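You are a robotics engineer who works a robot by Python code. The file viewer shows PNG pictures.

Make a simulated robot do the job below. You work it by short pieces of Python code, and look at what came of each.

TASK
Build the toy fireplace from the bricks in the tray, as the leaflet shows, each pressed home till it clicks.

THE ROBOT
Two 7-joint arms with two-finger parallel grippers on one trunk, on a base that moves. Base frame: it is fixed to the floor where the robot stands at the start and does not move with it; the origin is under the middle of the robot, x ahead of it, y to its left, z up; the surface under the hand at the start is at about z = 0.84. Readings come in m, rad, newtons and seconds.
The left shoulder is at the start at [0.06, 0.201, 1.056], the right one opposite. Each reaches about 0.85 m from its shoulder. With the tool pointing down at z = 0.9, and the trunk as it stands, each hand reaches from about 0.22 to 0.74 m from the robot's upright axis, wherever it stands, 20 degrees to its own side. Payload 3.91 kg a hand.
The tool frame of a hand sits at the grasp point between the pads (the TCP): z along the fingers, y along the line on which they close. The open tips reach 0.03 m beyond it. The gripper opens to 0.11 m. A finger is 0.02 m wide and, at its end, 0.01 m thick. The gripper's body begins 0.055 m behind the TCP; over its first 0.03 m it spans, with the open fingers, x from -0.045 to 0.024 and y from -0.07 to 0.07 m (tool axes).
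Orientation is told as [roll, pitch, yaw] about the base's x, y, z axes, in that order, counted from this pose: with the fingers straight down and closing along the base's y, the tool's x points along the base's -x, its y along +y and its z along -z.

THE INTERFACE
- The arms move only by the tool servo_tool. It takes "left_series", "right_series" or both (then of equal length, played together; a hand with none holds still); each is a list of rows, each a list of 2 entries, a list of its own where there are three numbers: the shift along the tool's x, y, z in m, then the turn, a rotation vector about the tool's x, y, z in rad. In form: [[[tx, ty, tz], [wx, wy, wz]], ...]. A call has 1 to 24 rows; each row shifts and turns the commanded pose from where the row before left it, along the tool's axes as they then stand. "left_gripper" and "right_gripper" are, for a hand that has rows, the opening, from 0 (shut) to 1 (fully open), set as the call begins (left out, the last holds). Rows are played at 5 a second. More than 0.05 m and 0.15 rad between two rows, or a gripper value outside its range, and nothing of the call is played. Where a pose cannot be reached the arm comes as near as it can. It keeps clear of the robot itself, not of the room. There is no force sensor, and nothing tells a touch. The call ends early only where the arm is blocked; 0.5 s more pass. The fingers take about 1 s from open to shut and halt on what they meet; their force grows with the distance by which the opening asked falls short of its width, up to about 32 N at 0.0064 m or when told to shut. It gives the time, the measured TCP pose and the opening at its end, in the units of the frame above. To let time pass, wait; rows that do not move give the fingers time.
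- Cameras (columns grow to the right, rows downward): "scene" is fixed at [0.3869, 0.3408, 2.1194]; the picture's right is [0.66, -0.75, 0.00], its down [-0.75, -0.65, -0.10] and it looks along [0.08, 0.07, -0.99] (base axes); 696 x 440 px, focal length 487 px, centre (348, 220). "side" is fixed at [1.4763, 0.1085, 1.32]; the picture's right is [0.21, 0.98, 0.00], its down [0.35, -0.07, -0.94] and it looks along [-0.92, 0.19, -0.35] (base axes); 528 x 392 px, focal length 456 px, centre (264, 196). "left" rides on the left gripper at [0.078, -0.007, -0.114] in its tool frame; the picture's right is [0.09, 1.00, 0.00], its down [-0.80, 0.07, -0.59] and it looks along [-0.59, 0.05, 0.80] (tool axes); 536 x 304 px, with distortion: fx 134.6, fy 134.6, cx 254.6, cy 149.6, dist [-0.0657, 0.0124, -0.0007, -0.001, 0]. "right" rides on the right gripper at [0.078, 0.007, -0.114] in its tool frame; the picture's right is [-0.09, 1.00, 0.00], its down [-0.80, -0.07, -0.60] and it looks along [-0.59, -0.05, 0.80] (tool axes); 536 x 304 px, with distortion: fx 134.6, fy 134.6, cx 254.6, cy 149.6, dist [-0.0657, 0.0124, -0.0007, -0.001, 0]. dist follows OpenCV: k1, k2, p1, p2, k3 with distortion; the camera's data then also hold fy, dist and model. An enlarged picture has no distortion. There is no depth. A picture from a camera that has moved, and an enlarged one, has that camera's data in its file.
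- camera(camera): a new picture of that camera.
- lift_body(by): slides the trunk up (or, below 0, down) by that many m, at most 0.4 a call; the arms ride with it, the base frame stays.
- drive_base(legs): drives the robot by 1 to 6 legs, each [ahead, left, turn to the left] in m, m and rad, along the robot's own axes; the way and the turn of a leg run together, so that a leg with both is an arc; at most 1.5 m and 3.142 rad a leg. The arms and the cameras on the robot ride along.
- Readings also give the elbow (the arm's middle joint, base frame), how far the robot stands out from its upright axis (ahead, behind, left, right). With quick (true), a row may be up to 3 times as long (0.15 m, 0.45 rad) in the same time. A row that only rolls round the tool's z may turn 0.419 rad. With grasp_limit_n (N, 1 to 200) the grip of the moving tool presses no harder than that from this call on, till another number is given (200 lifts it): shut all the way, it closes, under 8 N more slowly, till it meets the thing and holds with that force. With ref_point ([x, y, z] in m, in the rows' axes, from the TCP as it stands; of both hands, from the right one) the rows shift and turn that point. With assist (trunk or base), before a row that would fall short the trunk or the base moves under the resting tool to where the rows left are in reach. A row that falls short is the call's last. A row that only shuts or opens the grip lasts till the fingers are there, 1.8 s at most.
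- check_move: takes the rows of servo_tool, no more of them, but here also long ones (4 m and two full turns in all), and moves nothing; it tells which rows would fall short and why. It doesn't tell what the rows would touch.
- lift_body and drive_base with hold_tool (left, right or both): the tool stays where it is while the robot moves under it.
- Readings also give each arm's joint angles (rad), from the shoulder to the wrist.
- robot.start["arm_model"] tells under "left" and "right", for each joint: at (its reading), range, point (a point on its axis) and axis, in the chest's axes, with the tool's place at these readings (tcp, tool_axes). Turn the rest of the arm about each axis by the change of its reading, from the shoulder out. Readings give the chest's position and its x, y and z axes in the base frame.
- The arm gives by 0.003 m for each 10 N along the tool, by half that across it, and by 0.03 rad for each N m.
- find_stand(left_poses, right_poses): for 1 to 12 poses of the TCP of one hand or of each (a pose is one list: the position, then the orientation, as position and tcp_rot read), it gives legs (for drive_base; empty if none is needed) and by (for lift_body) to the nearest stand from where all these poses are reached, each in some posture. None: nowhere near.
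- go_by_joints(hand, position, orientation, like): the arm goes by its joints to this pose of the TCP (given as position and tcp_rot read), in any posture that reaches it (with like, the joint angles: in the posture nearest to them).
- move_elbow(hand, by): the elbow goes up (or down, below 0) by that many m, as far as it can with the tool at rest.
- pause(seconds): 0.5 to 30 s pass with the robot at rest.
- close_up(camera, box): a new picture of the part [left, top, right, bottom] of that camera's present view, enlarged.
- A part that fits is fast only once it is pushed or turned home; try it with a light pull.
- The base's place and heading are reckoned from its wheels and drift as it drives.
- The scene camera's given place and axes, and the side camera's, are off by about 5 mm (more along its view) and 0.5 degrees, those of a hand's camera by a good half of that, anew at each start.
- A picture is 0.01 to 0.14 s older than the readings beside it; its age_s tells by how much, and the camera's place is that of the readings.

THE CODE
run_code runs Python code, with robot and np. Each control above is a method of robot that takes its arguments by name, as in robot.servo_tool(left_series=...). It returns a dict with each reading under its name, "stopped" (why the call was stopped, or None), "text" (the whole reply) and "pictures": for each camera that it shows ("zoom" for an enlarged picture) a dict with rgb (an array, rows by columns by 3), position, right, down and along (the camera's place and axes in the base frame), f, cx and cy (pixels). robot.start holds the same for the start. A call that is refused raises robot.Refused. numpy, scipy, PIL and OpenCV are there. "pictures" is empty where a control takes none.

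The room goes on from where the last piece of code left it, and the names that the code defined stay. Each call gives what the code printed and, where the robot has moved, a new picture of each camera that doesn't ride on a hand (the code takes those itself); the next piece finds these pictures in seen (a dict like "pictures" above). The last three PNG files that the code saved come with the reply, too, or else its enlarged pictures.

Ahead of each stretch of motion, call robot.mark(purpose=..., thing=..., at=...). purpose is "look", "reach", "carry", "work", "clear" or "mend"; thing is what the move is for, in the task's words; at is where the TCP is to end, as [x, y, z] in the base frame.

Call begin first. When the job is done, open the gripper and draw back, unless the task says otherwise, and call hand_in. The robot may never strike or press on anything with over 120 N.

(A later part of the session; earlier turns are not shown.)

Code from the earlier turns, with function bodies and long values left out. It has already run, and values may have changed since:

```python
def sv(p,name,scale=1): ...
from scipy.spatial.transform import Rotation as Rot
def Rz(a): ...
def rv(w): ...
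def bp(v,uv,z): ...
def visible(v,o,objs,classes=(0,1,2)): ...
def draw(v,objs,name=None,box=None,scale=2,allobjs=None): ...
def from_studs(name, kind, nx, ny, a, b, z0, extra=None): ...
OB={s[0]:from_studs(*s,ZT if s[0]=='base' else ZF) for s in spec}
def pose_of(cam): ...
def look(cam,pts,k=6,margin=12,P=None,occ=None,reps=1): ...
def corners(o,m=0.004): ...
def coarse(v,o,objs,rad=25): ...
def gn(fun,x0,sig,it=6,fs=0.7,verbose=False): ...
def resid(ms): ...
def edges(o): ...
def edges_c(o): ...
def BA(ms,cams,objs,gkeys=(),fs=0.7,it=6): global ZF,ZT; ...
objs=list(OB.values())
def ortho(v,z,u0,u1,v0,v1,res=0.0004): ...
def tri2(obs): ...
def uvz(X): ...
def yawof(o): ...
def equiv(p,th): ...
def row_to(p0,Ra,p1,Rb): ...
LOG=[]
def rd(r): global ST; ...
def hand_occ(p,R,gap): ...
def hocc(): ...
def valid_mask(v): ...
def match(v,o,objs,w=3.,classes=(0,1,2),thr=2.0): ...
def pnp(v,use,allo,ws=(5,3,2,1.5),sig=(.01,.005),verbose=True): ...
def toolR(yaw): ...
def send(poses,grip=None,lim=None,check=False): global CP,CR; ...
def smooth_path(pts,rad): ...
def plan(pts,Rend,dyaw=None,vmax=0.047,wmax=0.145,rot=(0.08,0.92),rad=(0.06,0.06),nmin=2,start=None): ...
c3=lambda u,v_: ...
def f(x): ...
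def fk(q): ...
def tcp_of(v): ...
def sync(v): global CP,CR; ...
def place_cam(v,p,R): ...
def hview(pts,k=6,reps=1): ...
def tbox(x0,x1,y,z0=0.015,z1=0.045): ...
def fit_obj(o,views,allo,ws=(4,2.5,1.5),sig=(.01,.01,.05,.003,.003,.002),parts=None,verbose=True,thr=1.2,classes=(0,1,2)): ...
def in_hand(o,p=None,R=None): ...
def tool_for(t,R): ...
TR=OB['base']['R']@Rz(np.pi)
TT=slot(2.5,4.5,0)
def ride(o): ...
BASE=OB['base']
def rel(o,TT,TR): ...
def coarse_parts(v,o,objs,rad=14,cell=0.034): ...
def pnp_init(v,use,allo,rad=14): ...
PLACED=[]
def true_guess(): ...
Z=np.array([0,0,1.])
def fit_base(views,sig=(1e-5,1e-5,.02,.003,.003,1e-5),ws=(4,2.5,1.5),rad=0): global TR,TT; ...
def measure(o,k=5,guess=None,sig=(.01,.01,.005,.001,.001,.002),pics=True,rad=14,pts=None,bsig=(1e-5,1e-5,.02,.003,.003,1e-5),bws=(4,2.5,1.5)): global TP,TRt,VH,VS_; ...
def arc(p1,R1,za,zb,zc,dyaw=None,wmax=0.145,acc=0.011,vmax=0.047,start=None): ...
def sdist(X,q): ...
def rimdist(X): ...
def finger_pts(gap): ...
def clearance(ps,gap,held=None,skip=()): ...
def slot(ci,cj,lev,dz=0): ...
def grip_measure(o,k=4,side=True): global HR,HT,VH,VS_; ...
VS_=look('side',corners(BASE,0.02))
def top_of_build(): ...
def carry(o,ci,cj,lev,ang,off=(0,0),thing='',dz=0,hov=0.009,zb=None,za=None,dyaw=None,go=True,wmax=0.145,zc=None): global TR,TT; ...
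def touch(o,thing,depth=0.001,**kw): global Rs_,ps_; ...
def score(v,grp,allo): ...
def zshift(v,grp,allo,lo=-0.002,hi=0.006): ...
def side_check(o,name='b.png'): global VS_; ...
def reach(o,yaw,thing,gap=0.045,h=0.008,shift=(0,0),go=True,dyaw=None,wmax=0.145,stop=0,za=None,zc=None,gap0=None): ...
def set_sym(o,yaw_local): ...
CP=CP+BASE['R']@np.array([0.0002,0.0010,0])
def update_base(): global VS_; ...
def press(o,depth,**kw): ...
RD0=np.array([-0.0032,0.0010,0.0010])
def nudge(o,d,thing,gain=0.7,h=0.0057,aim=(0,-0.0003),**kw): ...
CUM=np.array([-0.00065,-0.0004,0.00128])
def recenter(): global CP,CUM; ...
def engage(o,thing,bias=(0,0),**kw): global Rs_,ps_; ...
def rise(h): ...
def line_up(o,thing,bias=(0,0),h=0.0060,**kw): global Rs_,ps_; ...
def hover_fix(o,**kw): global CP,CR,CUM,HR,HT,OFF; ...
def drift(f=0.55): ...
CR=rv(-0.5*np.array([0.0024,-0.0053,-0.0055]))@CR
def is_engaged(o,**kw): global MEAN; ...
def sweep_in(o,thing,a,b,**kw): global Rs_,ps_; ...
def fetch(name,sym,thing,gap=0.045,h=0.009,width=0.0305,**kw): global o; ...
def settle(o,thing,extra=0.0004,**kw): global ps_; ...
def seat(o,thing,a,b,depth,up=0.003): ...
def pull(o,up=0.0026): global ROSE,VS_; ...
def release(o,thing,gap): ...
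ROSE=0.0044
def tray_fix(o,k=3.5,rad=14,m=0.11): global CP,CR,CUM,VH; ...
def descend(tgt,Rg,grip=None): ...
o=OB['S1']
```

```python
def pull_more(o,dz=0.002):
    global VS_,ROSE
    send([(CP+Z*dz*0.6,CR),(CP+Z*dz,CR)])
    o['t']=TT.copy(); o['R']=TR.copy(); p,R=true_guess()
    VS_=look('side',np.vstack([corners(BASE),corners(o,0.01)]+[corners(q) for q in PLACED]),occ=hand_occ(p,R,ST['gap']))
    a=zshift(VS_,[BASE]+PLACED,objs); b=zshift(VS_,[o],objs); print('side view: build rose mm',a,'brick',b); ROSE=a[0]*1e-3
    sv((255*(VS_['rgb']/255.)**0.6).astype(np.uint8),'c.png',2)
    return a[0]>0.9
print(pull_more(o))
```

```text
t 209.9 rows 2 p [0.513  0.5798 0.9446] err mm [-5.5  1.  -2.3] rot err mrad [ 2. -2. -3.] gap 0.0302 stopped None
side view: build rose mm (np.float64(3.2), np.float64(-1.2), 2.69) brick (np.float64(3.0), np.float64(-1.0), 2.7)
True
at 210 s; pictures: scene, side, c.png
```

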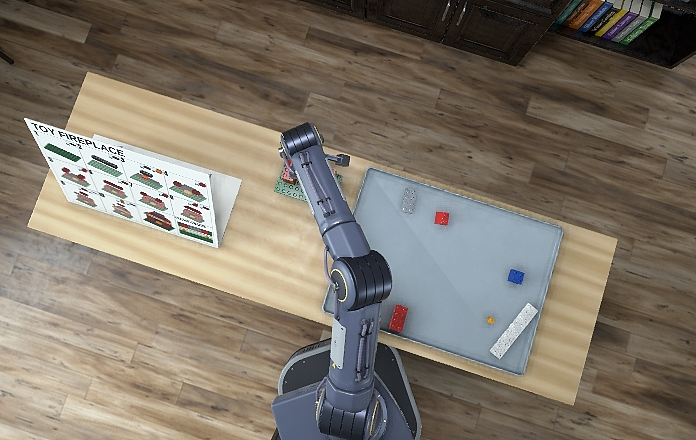

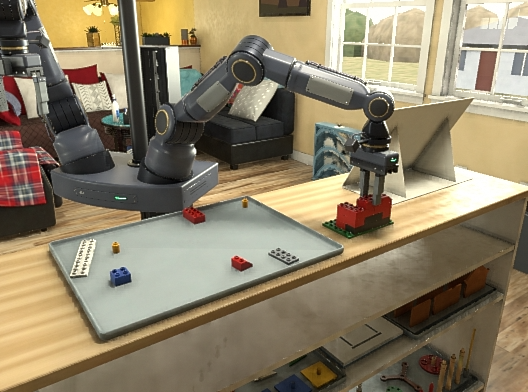

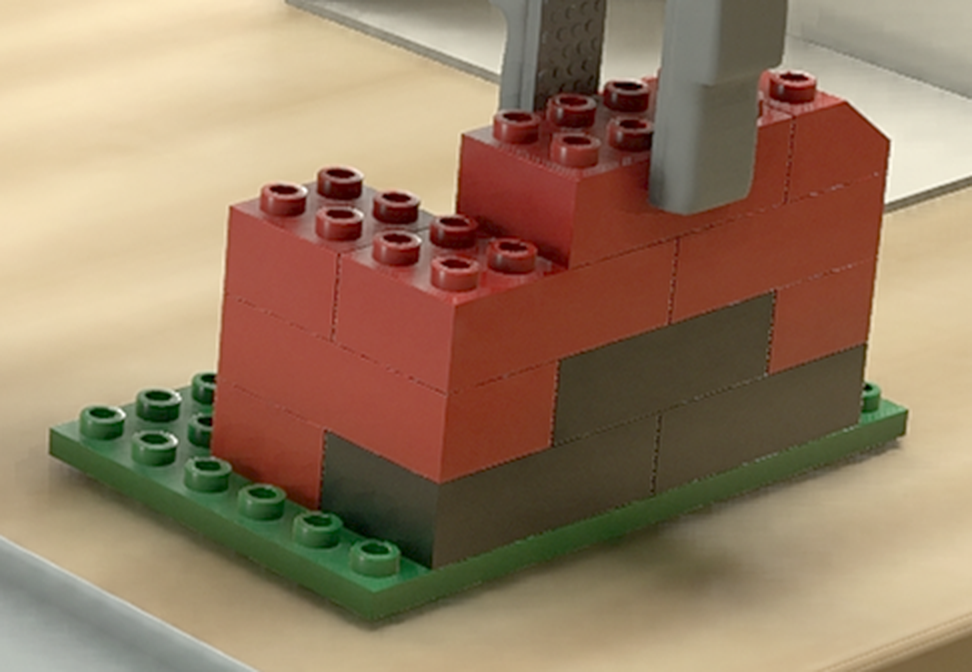

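```python
release(o,'red 2x4 brick',0.044)
fetch('S2',0,'red slope',h=0.0085,gap=0.046,shift=(0.001,0))
def arc(p1,R1,za,zb,zc,dyaw=None,wmax=0.145,acc=0.011,vmax=0.047,start=None):
    p0,Ra=start or (CP,CR); p1=np.array(p1,float); za=max(za,p0[2]); zb=max(zb,p1[2]); zc=max(zc,za+0.004,zb+0.004)
    d=p1[:2]-p0[:2]; L=np.linalg.norm(d); d=d/max(L,1e-9); l=min(0.10,L/2)
    bez=lambda a,b,c:[(1-s)**2*a+2*s*(1-s)*b+s*s*c for s in np.linspace(0,1,30)]
    A=np.r_[p0[:2],za]; B=np.r_[p1[:2],zb]
    pts=[p0]+bez(A,np.r_[p0[:2],zc],np.r_[p0[:2]+d*l,zc])+bez(np.r_[p1[:2]-d*l,zc],np.r_[p1[:2],zc],B)+[p1]
    pts=np.array(pts); s=np.r_[0,np.cumsum(np.linalg.norm(np.diff(pts,axis=0),axis=1))]; sa,sb=s[1],s[-2]
    dR=R1@Ra.T; y=np.arctan2(dR[1,0],dR[0,0])
    if dyaw is not None: y=y+2*np.pi*np.round((dyaw-y)/(2*np.pi))
    rest=Rot.from_matrix(R1@(Ra@Rz(-y)).T).as_rotvec(); ang=abs(y)+0.01
    g=np.linspace(0,s[-1],800); ds=g[1]
    x=np.clip((g-sa)/(sb-sa),0,1); m=0.6 if wmax<0.15 else 0.25; fr=m*x+(1-m)*x*x*(3-2*x); df=np.gradient(fr,g)
    vl=np.minimum(vmax,wmax*0.97/np.maximum(df*ang,1e-9)); vl[g<sa+0.004]=np.minimum(vl[g<sa+0.004],0.022); vl[g>sb-0.004]=np.minimum(vl[g>sb-0.004],0.016)
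    vl[0]=0.003; vl[-1]=0.001
    for i in range(1,len(g)): vl[i]=min(vl[i],np.sqrt(vl[i-1]**2+2*acc*ds))
    for i in range(len(g)-2,-1,-1): vl[i]=min(vl[i],np.sqrt(vl[i+1]**2+2*acc*(0.6 if g[i]>sb else 1)*ds))
    tt=np.r_[0,np.cumsum(ds/((vl[1:]+vl[:-1])/2))]; n=int(np.ceil(tt[-1])); ss=np.interp(np.arange(1,n+1)*tt[-1]/n,tt,g); ff=np.interp(ss,g,fr)
    slow=np.diff(np.r_[0,ff])*abs(y)<0.135; slow[:n//2]=False; slow[-1]=slow[-1] and not slow[-2]; fq=np.cumsum(slow)/slow.sum()
    return [(np.array([np.interp(a,s,pts[:,j]) for j in range(3)]),rv(rest*c)@Ra@Rz(-y*b)) for a,b,c in zip(ss,ff,fq)]
ps=carry(o,7.5,4.5,3,0,off=(0.006,0),thing='red slope',hov=0.009,dyaw=-3.27,wmax=0.27,go=False)
```

```text
t 210.6 rows 2 p [0.5119 0.582  0.9435] err mm [-6.6  3.2  0.8] rot err mrad [ 5. -6. -4.] gap 0.0302 stopped None
t 211.4 rows 1 p [0.511  0.5795 0.9419] err mm [-7.5  0.7 -0.8] rot err mrad [ 6. -4. -5.] gap 0.0443 stopped None
15 yaw 120.9 R5:7 R5:9 R5:19 R5:27 R4:51 R4:81 rim:100 GP:98 S2:90 S2:65 S2:39 S2:19 S2:8 S2:7 S2:7
every row is in reach
t 215.4 rows 15 p [0.6395 0.2418 0.8841] err mm [-6.8  1.1  0.9] rot err mrad [ 5. -1. -5.] gap 0.0462 stopped None
q [ 0.169  0.749 -0.848  1.412  0.361  0.934  1.667]
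t 216.9 rows 1 p [0.6397 0.2418 0.8839] err mm [-6.6  1.1  0.7] rot err mrad [ 5.  4. -3.] gap 0.03 stopped None
coarse [0 0] [0. 0. 0.]
fit S2 rot mrad [-1.3 -1.5  2.1] pos mm [ 0.26 -0.39  0.87] n [('left', 142)] med 0.4 sd [3.49 3.69 7.81 0.2  0.26 0.56]
in hand [-0.51  0.02 37.63] [ 0.6  1.9 -2.1]
fit base rot mrad [ 0.  -0.   2.5] pos mm [0.67 0.34 0.  ] n [('side', 470), ('side', 40), ('side', 66), ('side', 40)] med 0.32 sd [0.01 0.01 1.09 0.07 0.06 0.01]
base [0.486  0.5683 0.8388] -66.78
19 yaw [  0.   -0.1 -66.9] rim:44 rim:46 rim:57 rim:77 GP:86 GP:93 GP:97 GP:99 GP:99 GP:100 rim:101 R4:96 R4:77 R4:58 R4:43 R5:21 R5:8 R5:6 R4:5
every row is in reach
at 217 s; pictures: scene, side, a.png
```

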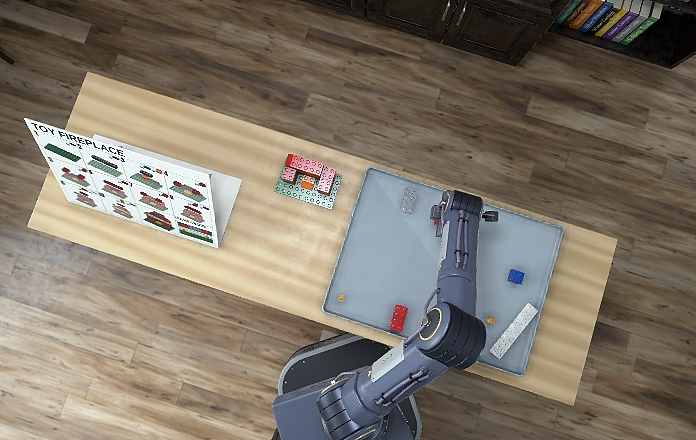

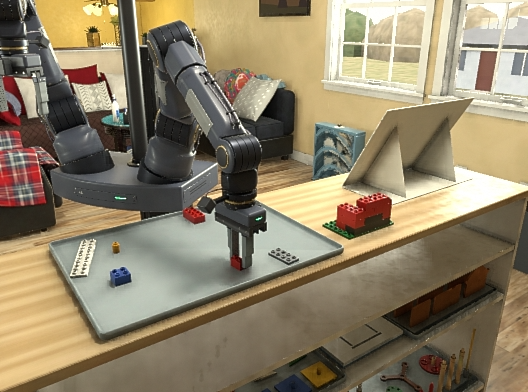

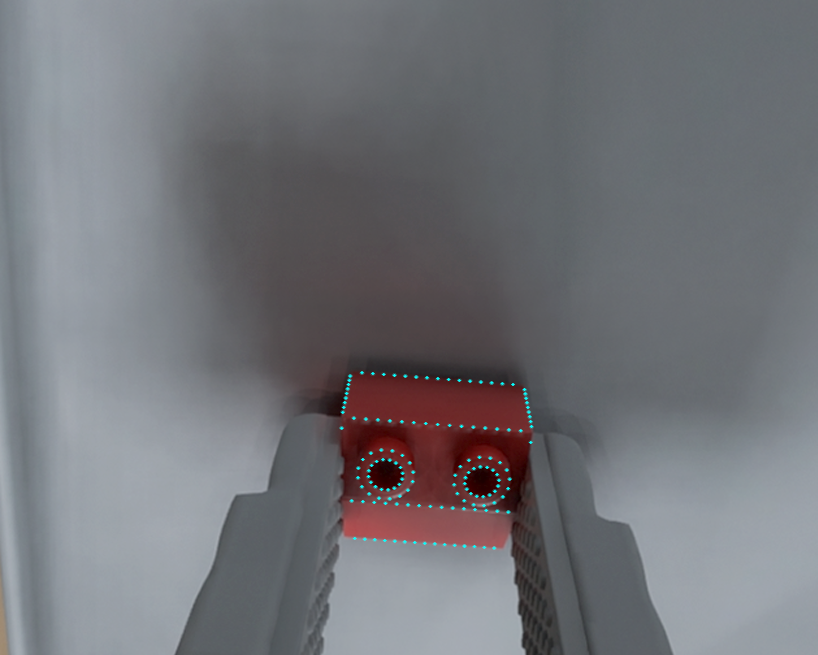

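```python
def by_reading(f=0.7,n=2):
    global CP,CUM
    e=(np.mean([s_['p']-s_['CP'] for s_ in LOG[-n:]],0)-RD0)*f; print('by reading mm',np.round(e*1e3,1)); CP=CP+e; CUM=CUM+e
by_reading()
try:
    carry(o,7.5,4.5,3,0,off=(0.007,0),thing='red slope',hov=0.0105,dyaw=-3.27,wmax=0.27)
except robot.Refused as e:
    print('refused',e); raise
d,w=hover_fix(o,rad=22)
```

```text
by reading mm [-2.4  0.1 -0.1]
19 yaw [  0.   -0.1 -66.9] rim:46 rim:48 rim:58 GP:76 GP:85 GP:92 GP:97 GP:99 GP:99 GP:100 rim:102 rim:97 R4:78 R4:59 R4:44 R5:23 R5:9 R5:7 R4:6
every row is in reach
refused row 4 steps farther than a row can; nothing moved
Traceback (most recent call last):
  File "code76", line 7, in <module>
    carry(o,7.5,4.5,3,0,off=(0.007,0),thing='red slope',hov=0.0105,dyaw=-3.27,wmax=0.27)
    ~~~~~^^^^^^^^^^^^^^^^^^^^^^^^^^^^^^^^^^^^^^^^^^^^^^^^^^^^^^^^^^^^^^^^^^^^^^^^^^^^^^^
  File "code33", line 13, in carry
    for i in range(0,len(ps),24): send(ps[i:i+24])
                                  ~~~~^^^^^^^^^^^^
  File "code19", line 14, in send
    r=robot.servo_tool(left_series=rows,**kw); CP,CR=p.copy(),R.copy(); rd(r); ST['CP']=CP.copy(); ST['CR']=CR.copy(); ST['text']=r['text']
Refused: row 4 steps farther than a row can; nothing moved
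at 217 s; pictures: scene, side
```

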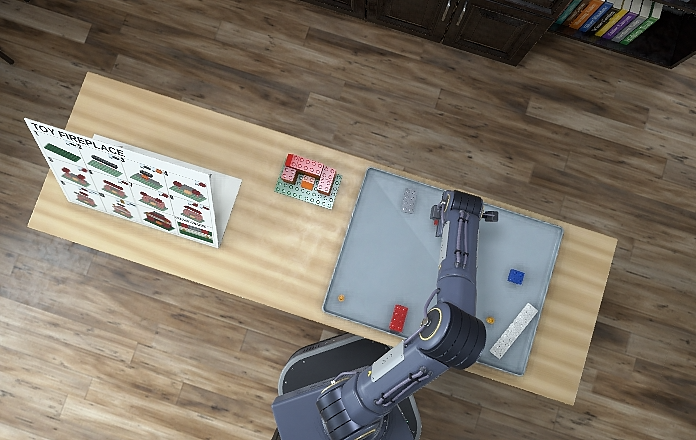

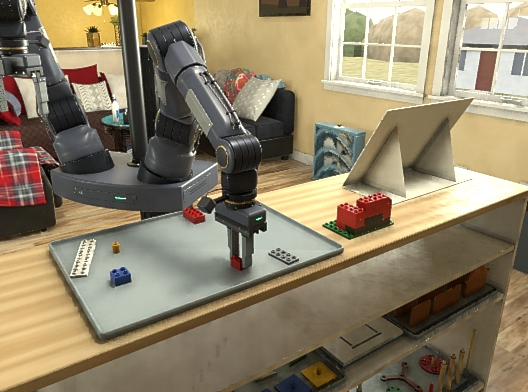

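```python
def long_carry(ph,Rh,dyaw,z1,z2,n=23,lift=0.006):
    """a steady turn along a smooth arc that ends above the goal"""
    p0,Ra=CP.copy(),CR.copy(); dR=Rh@Ra.T; y=np.arctan2(dR[1,0],dR[0,0]); y+=2*np.pi*np.round((dyaw-y)/(2*np.pi))
    rest=Rot.from_matrix(Rh@(Ra@Rz(-y)).T).as_rotvec()
    ps=[(p0+Z*lift,Ra)]; A=p0+Z*lift; Bq=np.r_[p0[:2],z1]; Cq=np.r_[ph[:2],z1]; Dq=np.r_[ph[:2],z2]
    for k in range(1,n+1):
        s=k/n; s_=0.75*s+0.25*s*s*(3-2*s)
        ps.append(((1-s_)**3*A+3*s_*(1-s_)**2*Bq+3*s_*s_*(1-s_)*Cq+s_**3*Dq,rv(rest*s)@Ra@Rz(-y*s)))
    return ps
TT=slot(7.5,4.5,3); TR=BASE['R'].copy(); ph,Rh=tool_for(TT+BASE['R']@np.array([0.007,0,0])+Z*0.0105,TR)
ps=long_carry(ph,Rh,-3.27,1.02,ph[2]+0.024); print(clearance(ps,ST['gap'],held=o)); print(send(ps,check=True))
print(max(np.linalg.norm(row_to(*a,*b)[1]) for a,b in zip(ps,ps[1:])),max(np.linalg.norm(b[0]-a[0]) for a,b in zip(ps,ps[1:])))
robot.mark(purpose='carry',thing='red slope',at=tool_for(TT,TR)[0].tolist())
send(ps); print(ST['q'])
d,w=hover_fix(o,rad=22)
```

```text
rim:46 rim:47 rim:51 rim:56 GP:59 GP:61 GP:66 GP:73 GP:82 GP:90 GP:96 GP:102 GP:110 rim:108 R4:93 R4:77 R4:65 R4:56 R5:46 R5:36 R5:29 R5:23 R5:18 R5:15
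every row is in reach
0.14248751856068526 0.022885446593205492
t 222.1 rows 24 p [0.5339 0.5316 0.9742] err mm [-2.9  0.7 -0.7] rot err mrad [6. 2. 1.] gap 0.03 stopped None
[ 1.129  0.49  -0.269  1.094  0.049  1.225 -1.99 ]
fit base rot mrad [ 0.  -0.  -0.7] pos mm [-0.01  0.01  0.  ] n [('side', 468), ('side', 40), ('side', 66), ('side', 40)] med 0.35 sd [0.01 0.01 1.13 0.08 0.06 0.01]
pnp rot mrad [5.2202 4.1791 1.7249] pos mm [ 1.59   -1.5625 -0.3003] n 1881 med 0.4 sd [0.502  0.6149 0.4606 0.1196 0.1037 0.0868]
fit S2 rot mrad [-0.4 -0.8 -2.3] pos mm [-0.16 -0.01  0.15] n [('left', 143), ('side', 80)] med 0.27 sd [4.67 5.75 4.03 0.09 0.09 0.11]
true-cmd mm [ 1.24 -0.91 -0.83] mrad [5.2 4.2 1.7] in hand [-0.46 -0.13 37.48]
offset from seat (u,v,z) mm [ 8.02  0.61 33.82] rot mrad [-1.2  5.7  0.2]
true-raw uvz [-0.92 -1.    0.23]
at 222 s; pictures: scene, side, a.png, b.png
```

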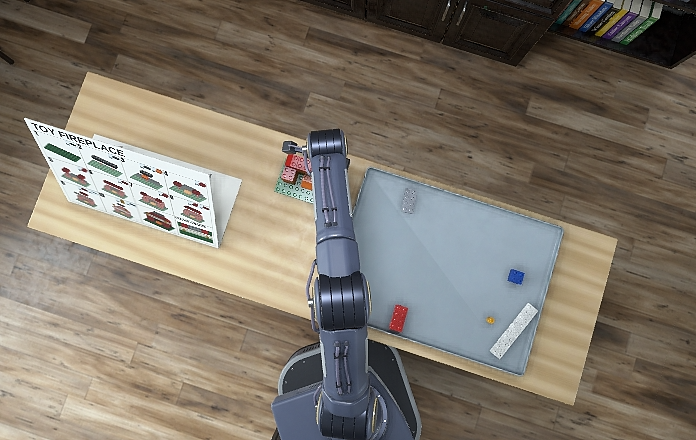

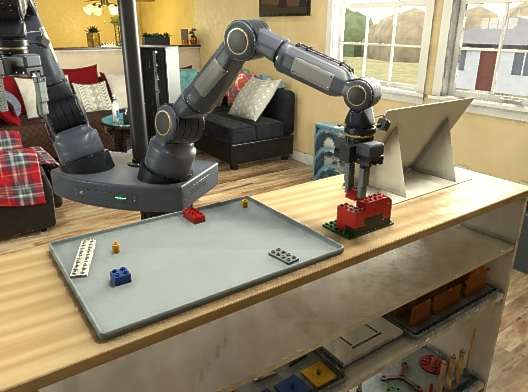

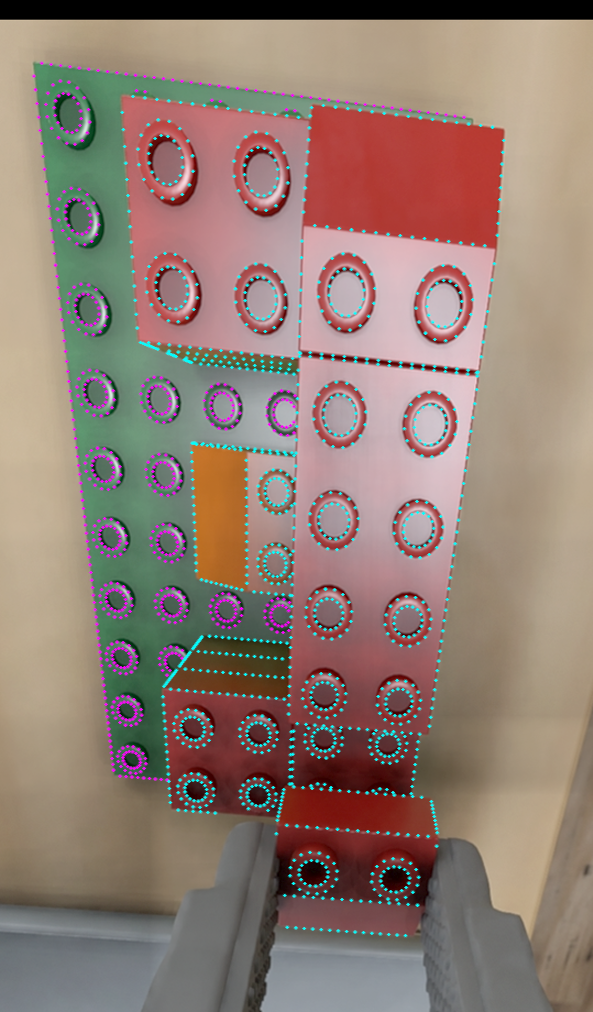

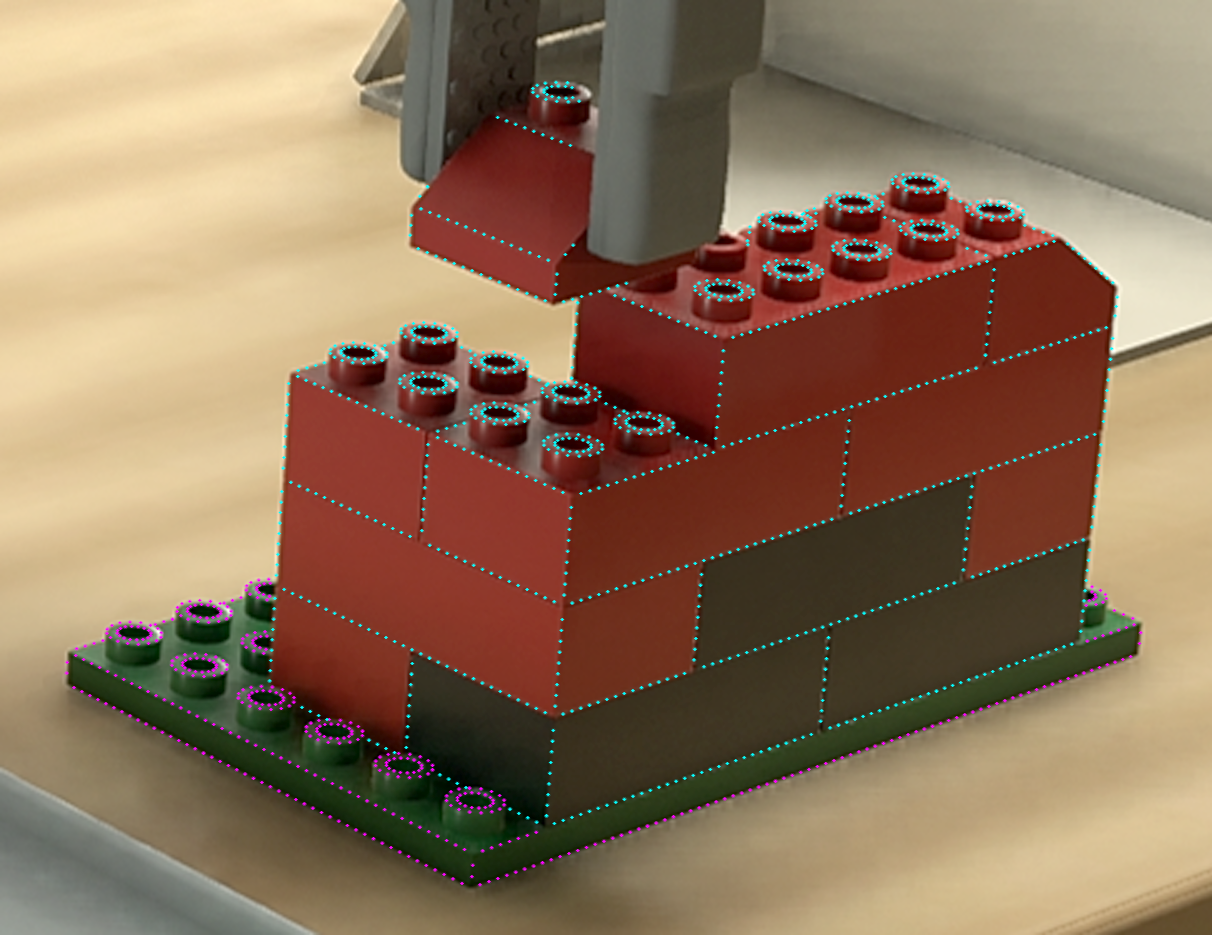

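```python
def lower_to(o,thing,off,h=0.0063,**kw):
    p,R=tool_for(TT,TR); q=p+BASE['R']@np.array([off[0],off[1],0])+Z*h; d=CP-q
    robot.mark(purpose='carry',thing=thing,at=p.tolist())
    send([(q+d*[a,a,b],R) for a,b in((0.9,0.82),(0.7,0.52),(0.45,0.26),(0.15,0.08),(0,0),(0,0))])
    return hover_fix(o,**kw)
d,w=lower_to(o,'red slope',(0.0006,0.0))
```

```text
t 223.3 rows 6 p [0.5292 0.5375 0.9497] err mm [-5.2  0.7  3.2] rot err mrad [4. 1. 1.] gap 0.03 stopped None
fit base rot mrad [ 0.  -0.  -0.2] pos mm [ 0.12 -0.07  0.  ] n [('side', 473), ('side', 40), ('side', 66), ('side', 40)] med 0.35 sd [0.01 0.01 1.16 0.08 0.07 0.01]
pnp rot mrad [3.9836 3.9969 2.8271] pos mm [-0.7023 -0.4758  1.9873] n 1699 med 0.4 sd [0.4492 0.5868 0.45   0.0986 0.0802 0.0743]
fit S2 rot mrad [ 3.2  2.6 -1.7] pos mm [-0.04  0.04 -0.06] n [('left', 124), ('side', 79)] med 0.35 sd [5.21 6.24 4.1  0.1  0.11 0.14]
true-cmd mm [-0.95  0.08  1.56] mrad [4.  4.  2.8] in hand [-0.38 -0.16 37.54]
offset from seat (u,v,z) mm [-0.25 -1.04  7.79] rot mrad [-3.2  9.2  1.3]
true-raw uvz [-1.37 -1.84  1.78]
at 223 s; pictures: scene, side, a.png, b.png
```

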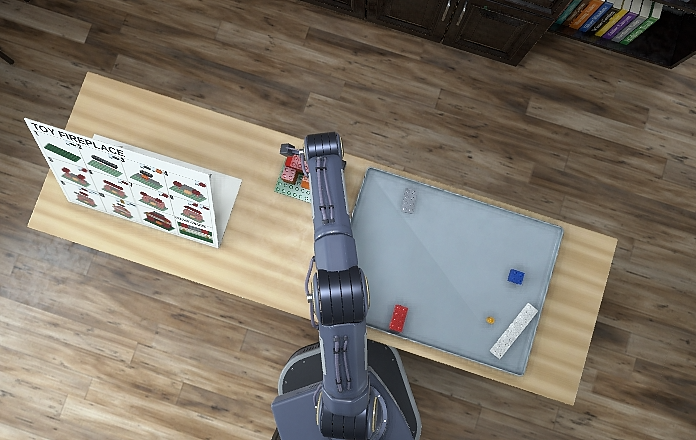

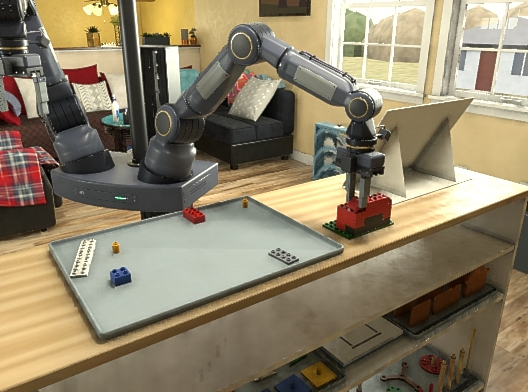

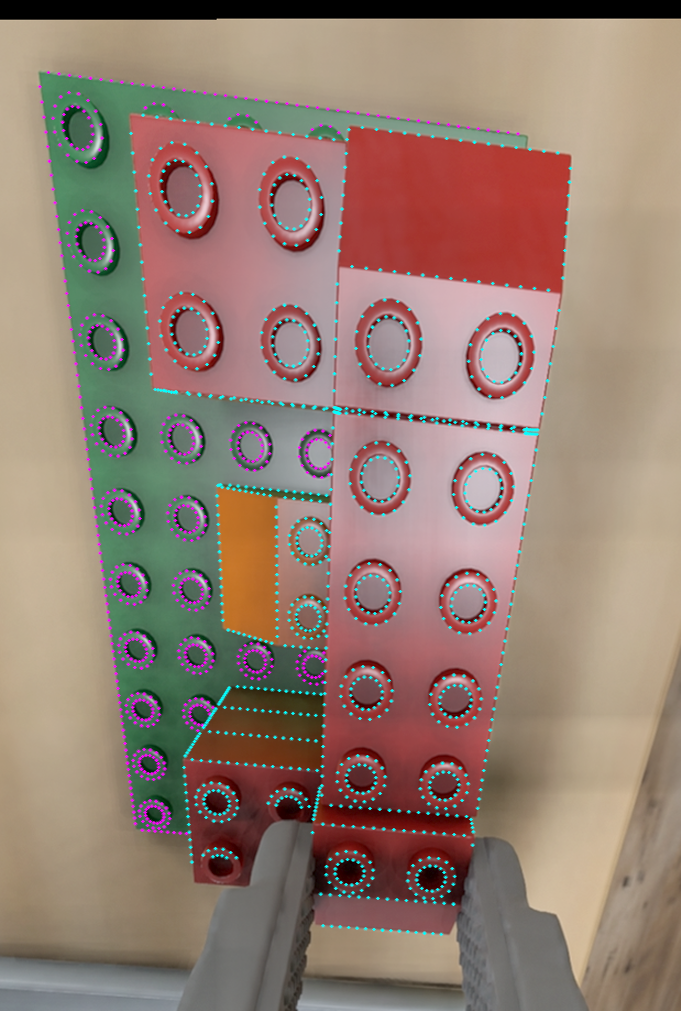

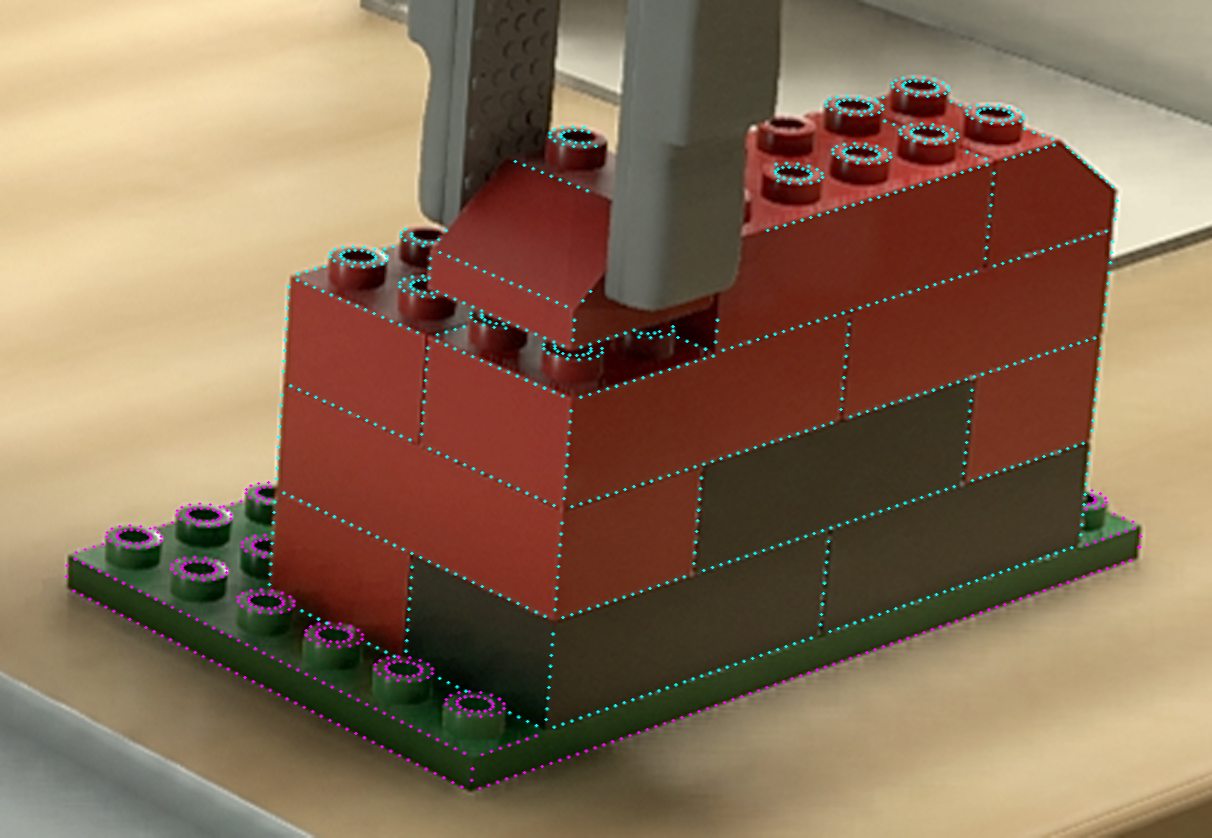

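```python
seat(o,'red slope',(-0.0004,-0.0010),(-0.0005,0.0002),0.007,up=0.0035)
```

```text
t 224.5 rows 5 p [0.5321 0.5379 0.9471] err mm [-2.2  0.1  5.3] rot err mrad [-0. -2.  1.] gap 0.03 stopped None
fit base rot mrad [ 0.  -0.   2.9] pos mm [0.26 0.22 0.  ] n [('side', 472), ('side', 40), ('side', 66), ('side', 40)] med 0.35 sd [0.01 0.01 1.17 0.09 0.07 0.01]
pnp rot mrad [-0.4911  0.595  -1.0169] pos mm [-0.6528  0.342  -0.8898] n 1698 med 0.4 sd [0.438  0.5637 0.4414 0.0922 0.0766 0.0738]
fit S2 rot mrad [-0.3  1.5 -1.6] pos mm [ 0.02 -0.09 -0.1 ] n [('left', 116), ('side', 80)] med 0.4 sd [5.04 6.9  4.07 0.12 0.11 0.14]
true-cmd mm [ 1.32 -0.34  2.82] mrad [-0.8  1.8  1.3] in hand [-0.46 -0.2  37.64]
offset from seat (u,v,z) mm [0.61 0.7  4.22] rot mrad [-3.4  0.4 -3.1]
true-raw uvz [-0.54 -0.77  4.6 ]
engaged False
t 225.6 rows 4 p [0.5312 0.5393 0.944 ] err mm [-1.8  1.1  2.2] rot err mrad [ 1. -0.  3.] gap 0.03 stopped None
fit base rot mrad [ 0. -0.  2.] pos mm [0.04 0.75 0.  ] n [('side', 472), ('side', 40), ('side', 66), ('side', 40)] med 0.34 sd [0.01 0.01 1.15 0.08 0.07 0.01]
pnp rot mrad [-0.5348 -0.6926 -1.4889] pos mm [-0.7059  0.1003  1.162 ] n 1683 med 0.46 sd [0.4473 0.5726 0.4512 0.094  0.0786 0.0705]
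fit S2 rot mrad [-0.2  1.6 -1.2] pos mm [ 0.04 -0.05 -0.06] n [('left', 112), ('side', 80)] med 0.34 sd [5.01 6.9  4.   0.13 0.11 0.13]
true-cmd mm [1.74 0.4  1.82] mrad [0.6 2.2 2.8] in hand [-0.44 -0.16 37.6 ]
offset from seat (u,v,z) mm [-0.11 -0.    3.26] rot mrad [-3.3  1.9 -3.3]
true-raw uvz [-1.05 -0.08  3.6 ]
engaged True
t 226.3 rows 3 p [0.5309 0.5385 0.9411] err mm [-2.1  0.3  7.8] rot err mrad [ 4. -2.  3.] gap 0.03 stopped None
drop mm 2.9
fit base rot mrad [ 0.  -0.   0.3] pos mm [-0.   -0.01  0.  ] n [('side', 472), ('side', 40), ('side', 66), ('side', 40)] med 0.31 sd [0.01 0.01 1.13 0.08 0.07 0.01]
pnp rot mrad [-1.1282 -2.3254 -0.9276] pos mm [-0.7762  0.8722  0.7829] n 1684 med 0.42 sd [0.4339 0.567  0.4319 0.0903 0.074  0.0708]
fit S2 rot mrad [ 1.4  0.5 -1.1] pos mm [0.02 0.03 0.09] n [('left', 111), ('side', 79)] med 0.22 sd [5.23 6.84 4.06 0.13 0.11 0.11]
true-cmd mm [1.6  0.33 7.15] mrad [ 3.1 -1.4  3.4] in hand [-0.35 -0.13 37.45]
offset from seat (u,v,z) mm [-0.22  0.01  0.23] rot mrad [ 2.6  3.7 -2.9]
home True
t 227.3 rows 3 p [0.5303 0.5389 0.9438] err mm [-2.7  0.7  0. ] rot err mrad [-2. -3.  2.] gap 0.03 stopped None
side view: build rose mm (np.float64(1.4), np.float64(-1.2), 2.59)
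holds True
at 227 s; pictures: scene, side, a.png, b.png, c.png
```

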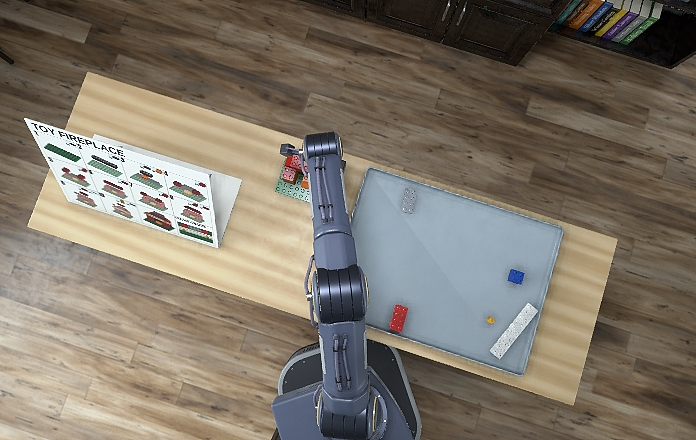

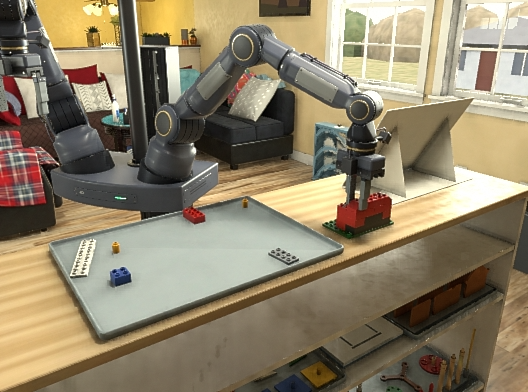

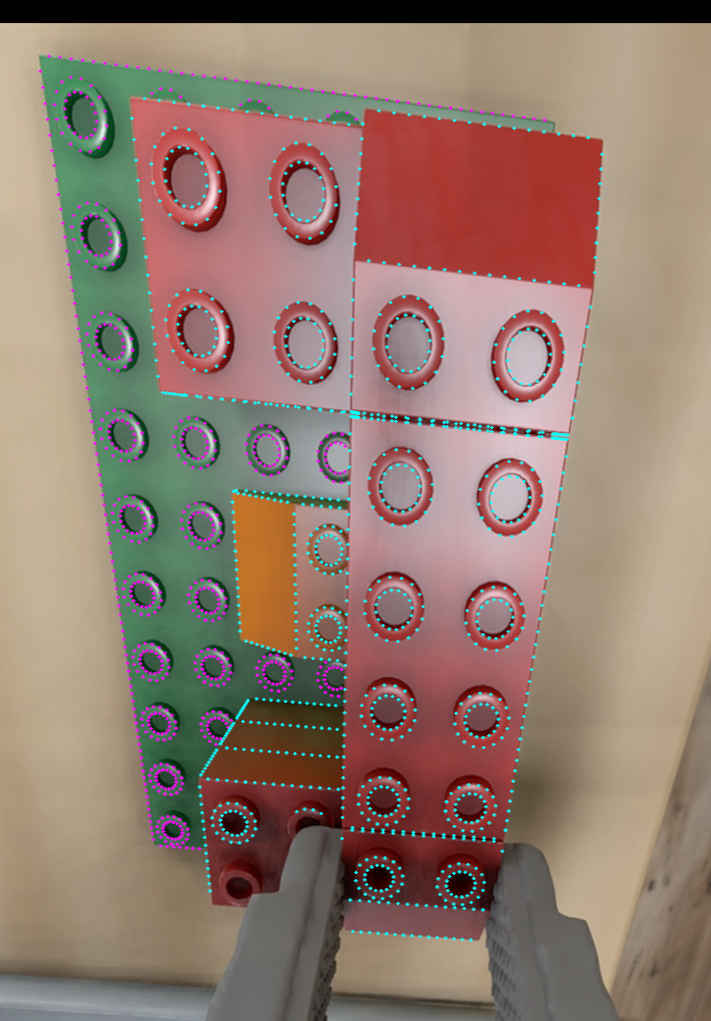

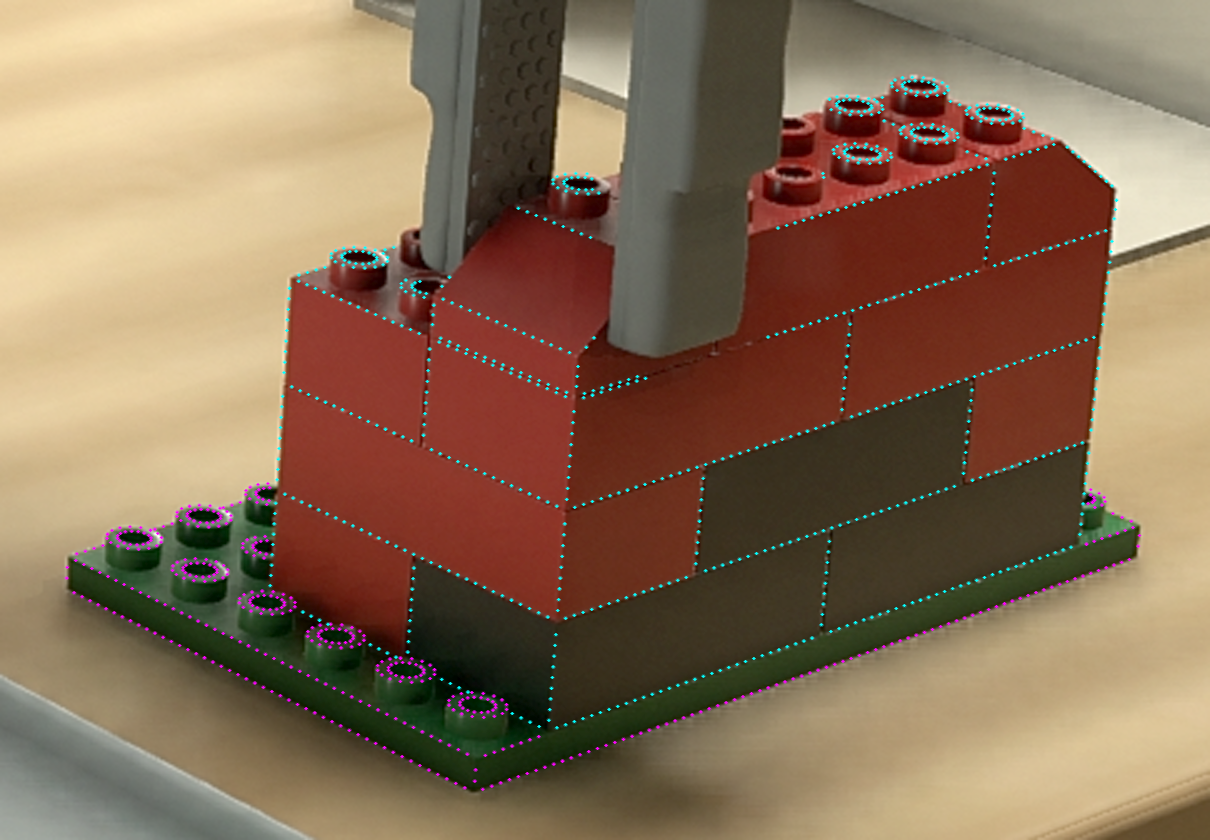

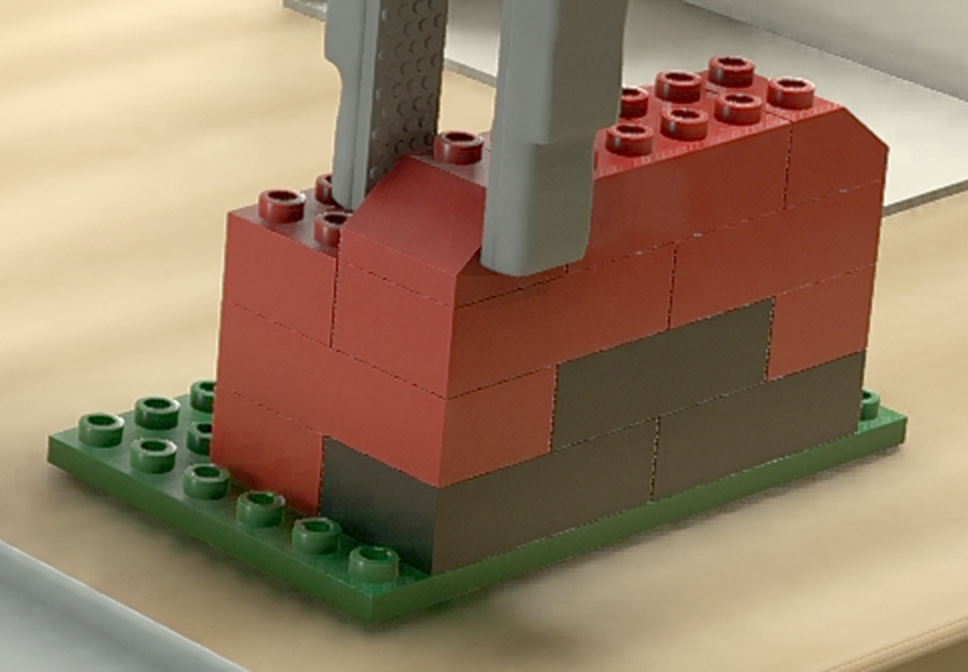

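```python
release(o,'red slope',0.044); recenter()
o=OB['W']; Rg=toolR(yawof(o)-np.pi); tgt=o['t']-o['R'][:,0]*0.0768+Z*0.0305
za=top_of_build()+0.035
ps=arc(tgt+Z*0.018,Rg,za=za,zb=0.912,zc=za+0.02,dyaw=-1.97); print(len(ps),clearance(ps,0.044)); chk=send(ps[:24],check=True); print(chk)
assert 'every row' in chk and len(ps)<=24
robot.mark(purpose='reach',thing='white 2x10 plate',at=tgt.tolist())
send(ps,grip=0.044); print(ST['q']); by_reading(0.6,1)
def tray_fix(o,k=3.5,rad=14,m=0.11):
    global VH,CP,CR,CUM
    loose=[q for q in objs if q is not BASE and not any(q is p for p in PLACED) and np.linalg.norm(q['t']-o['t'])<m]
    pts=np.vstack([corners(q,0.008) for q in loose]+[tbox(-0.02,0.03,0.045)]); L=(pts-CP)@CR; L[:,0]=np.minimum(L[:,0],0.115); pts=CP+L@CR.T
    P=pose_of('left'); VH=look('left',pts,k=k,P=P); place_cam(VH,CP,CR)
    print(pnp_init(VH,loose,objs,rad)); pnp(VH,loose,objs,ws=(2.5,2,1.5),sig=(.004,.004))
    p,R=tcp_of(VH); print('true-cmd mm',np.round((p-CP)*1e3,2),'mrad',np.round(Rot.from_matrix(R@CR.T).as_rotvec()*1e3,1),'read-true',np.round((ST['p']-p)*1e3,1))
    CUM=CUM+p-CP; CP=p; CR=rv(0.45*Rot.from_matrix(R@CR.T).as_rotvec())@CR
    im=draw(VH,objs,None,scale=1.5); sv((255*(im/255.)**0.8).astype(np.uint8),'a.png')
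tray_fix(o,k=4,rad=18)
```

```text
t 227.9 rows 2 p [0.5308 0.5406 0.9419] err mm [-2.2  2.4  1.1] rot err mrad [3. 1. 1.] gap 0.03 stopped None
t 228.7 rows 1 p [0.5312 0.54   0.9423] err mm [-1.8  1.8  1.5] rot err mrad [ 2.  1. -4.] gap 0.0442 stopped None
21 S2:6 S2:9 S2:16 S2:32 S2:66 rim:94 rim:103 GP:109 GP:124 R6:115 R6:104 R6:101 R6:104 C2:93 C2:86 C2:86 rim:65 rim:40 rim:23 rim:13 rim:10
every row is in reach
t 233.2 rows 21 p [ 0.462  -0.0851  0.8958] err mm [-6.7  1.6  2.6] rot err mrad [ 3. -5. -2.] gap 0.0442 stopped None
[ 0.087  0.634  0.3    1.878 -0.728  0.857 -1.894]
by reading mm [-2.1  0.3  1. ]
[('W', (1, -6)), ('W', (0, -9)), ('W', (0, -12)), ('W', (0, -13)), ('C2', (-1, -10))]
pnp rot mrad [ 1.5394 -1.688  -2.0216] pos mm [-2.3546 -0.3569  0.1926] n 699 med 0.33 sd [3.1057 2.5879 0.7138 0.4099 0.4824 0.1298]
true-cmd mm [-2.18 -0.02  0.05] mrad [ 1.5 -1.7 -2. ] read-true [-2.4  1.2  1.6]
at 233 s; pictures: scene, side, a.png
```

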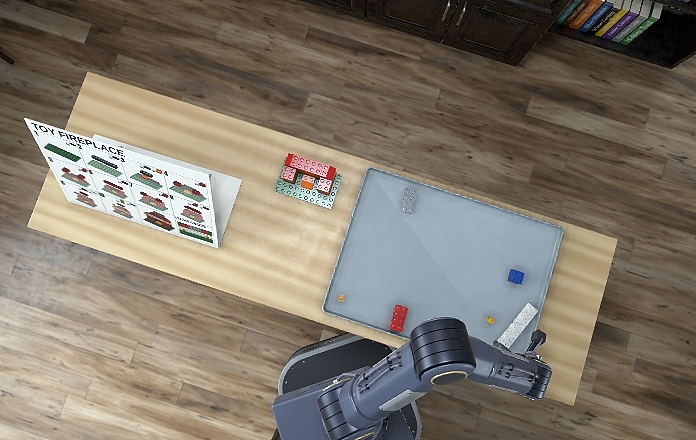

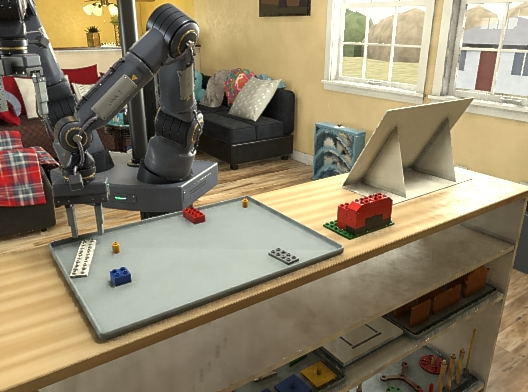

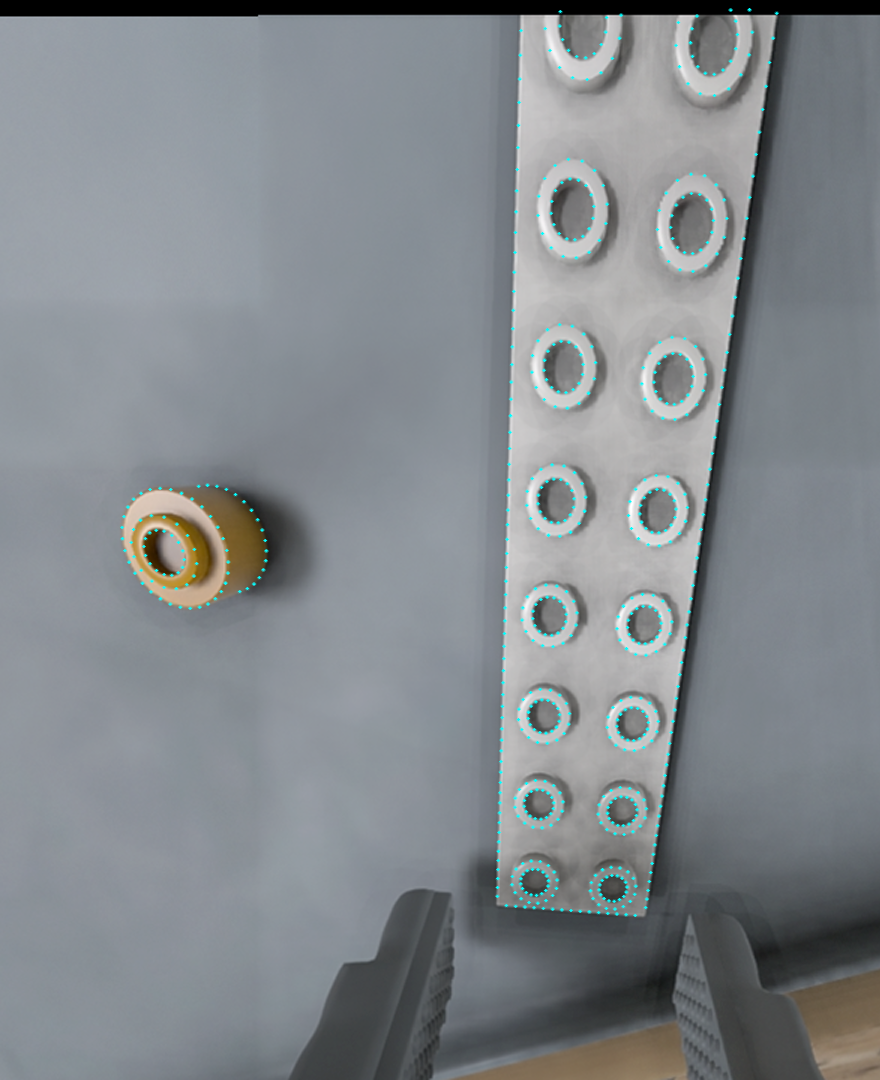

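```python
descend(tgt+Rg@np.array([-0.0007,0,0]),Rg)
tray_fix(o,k=4); t,R=in_hand(o); print('plate in tool',t*1e3,'tips z',CP[2]-0.03)
```

```text
t 235.3 rows 5 p [ 0.4656 -0.0856  0.8765] err mm [-2.4  1.1  1.3] rot err mrad [ 2. -5. -2.] gap 0.0446 stopped None
[('W', (0, -2)), ('W', (-1, -2)), ('W', (-1, -3)), ('W', (-2, -3)), ('C2', (-1, -3))]
pnp rot mrad [ 1.7216 -2.6093 -1.2555] pos mm [-0.8322 -0.4973  0.1459] n 691 med 0.36 sd [2.7796 2.4023 0.6701 0.3348 0.3811 0.1154]
true-cmd mm [-0.55 -0.2  -0.07] mrad [ 1.7 -2.6 -1.3] read-true [-1.8  1.3  1.4]
plate in tool [78.0141 -0.217  30.5179] tips z 0.845138768108245
at 235 s; pictures: scene, side, a.png
```

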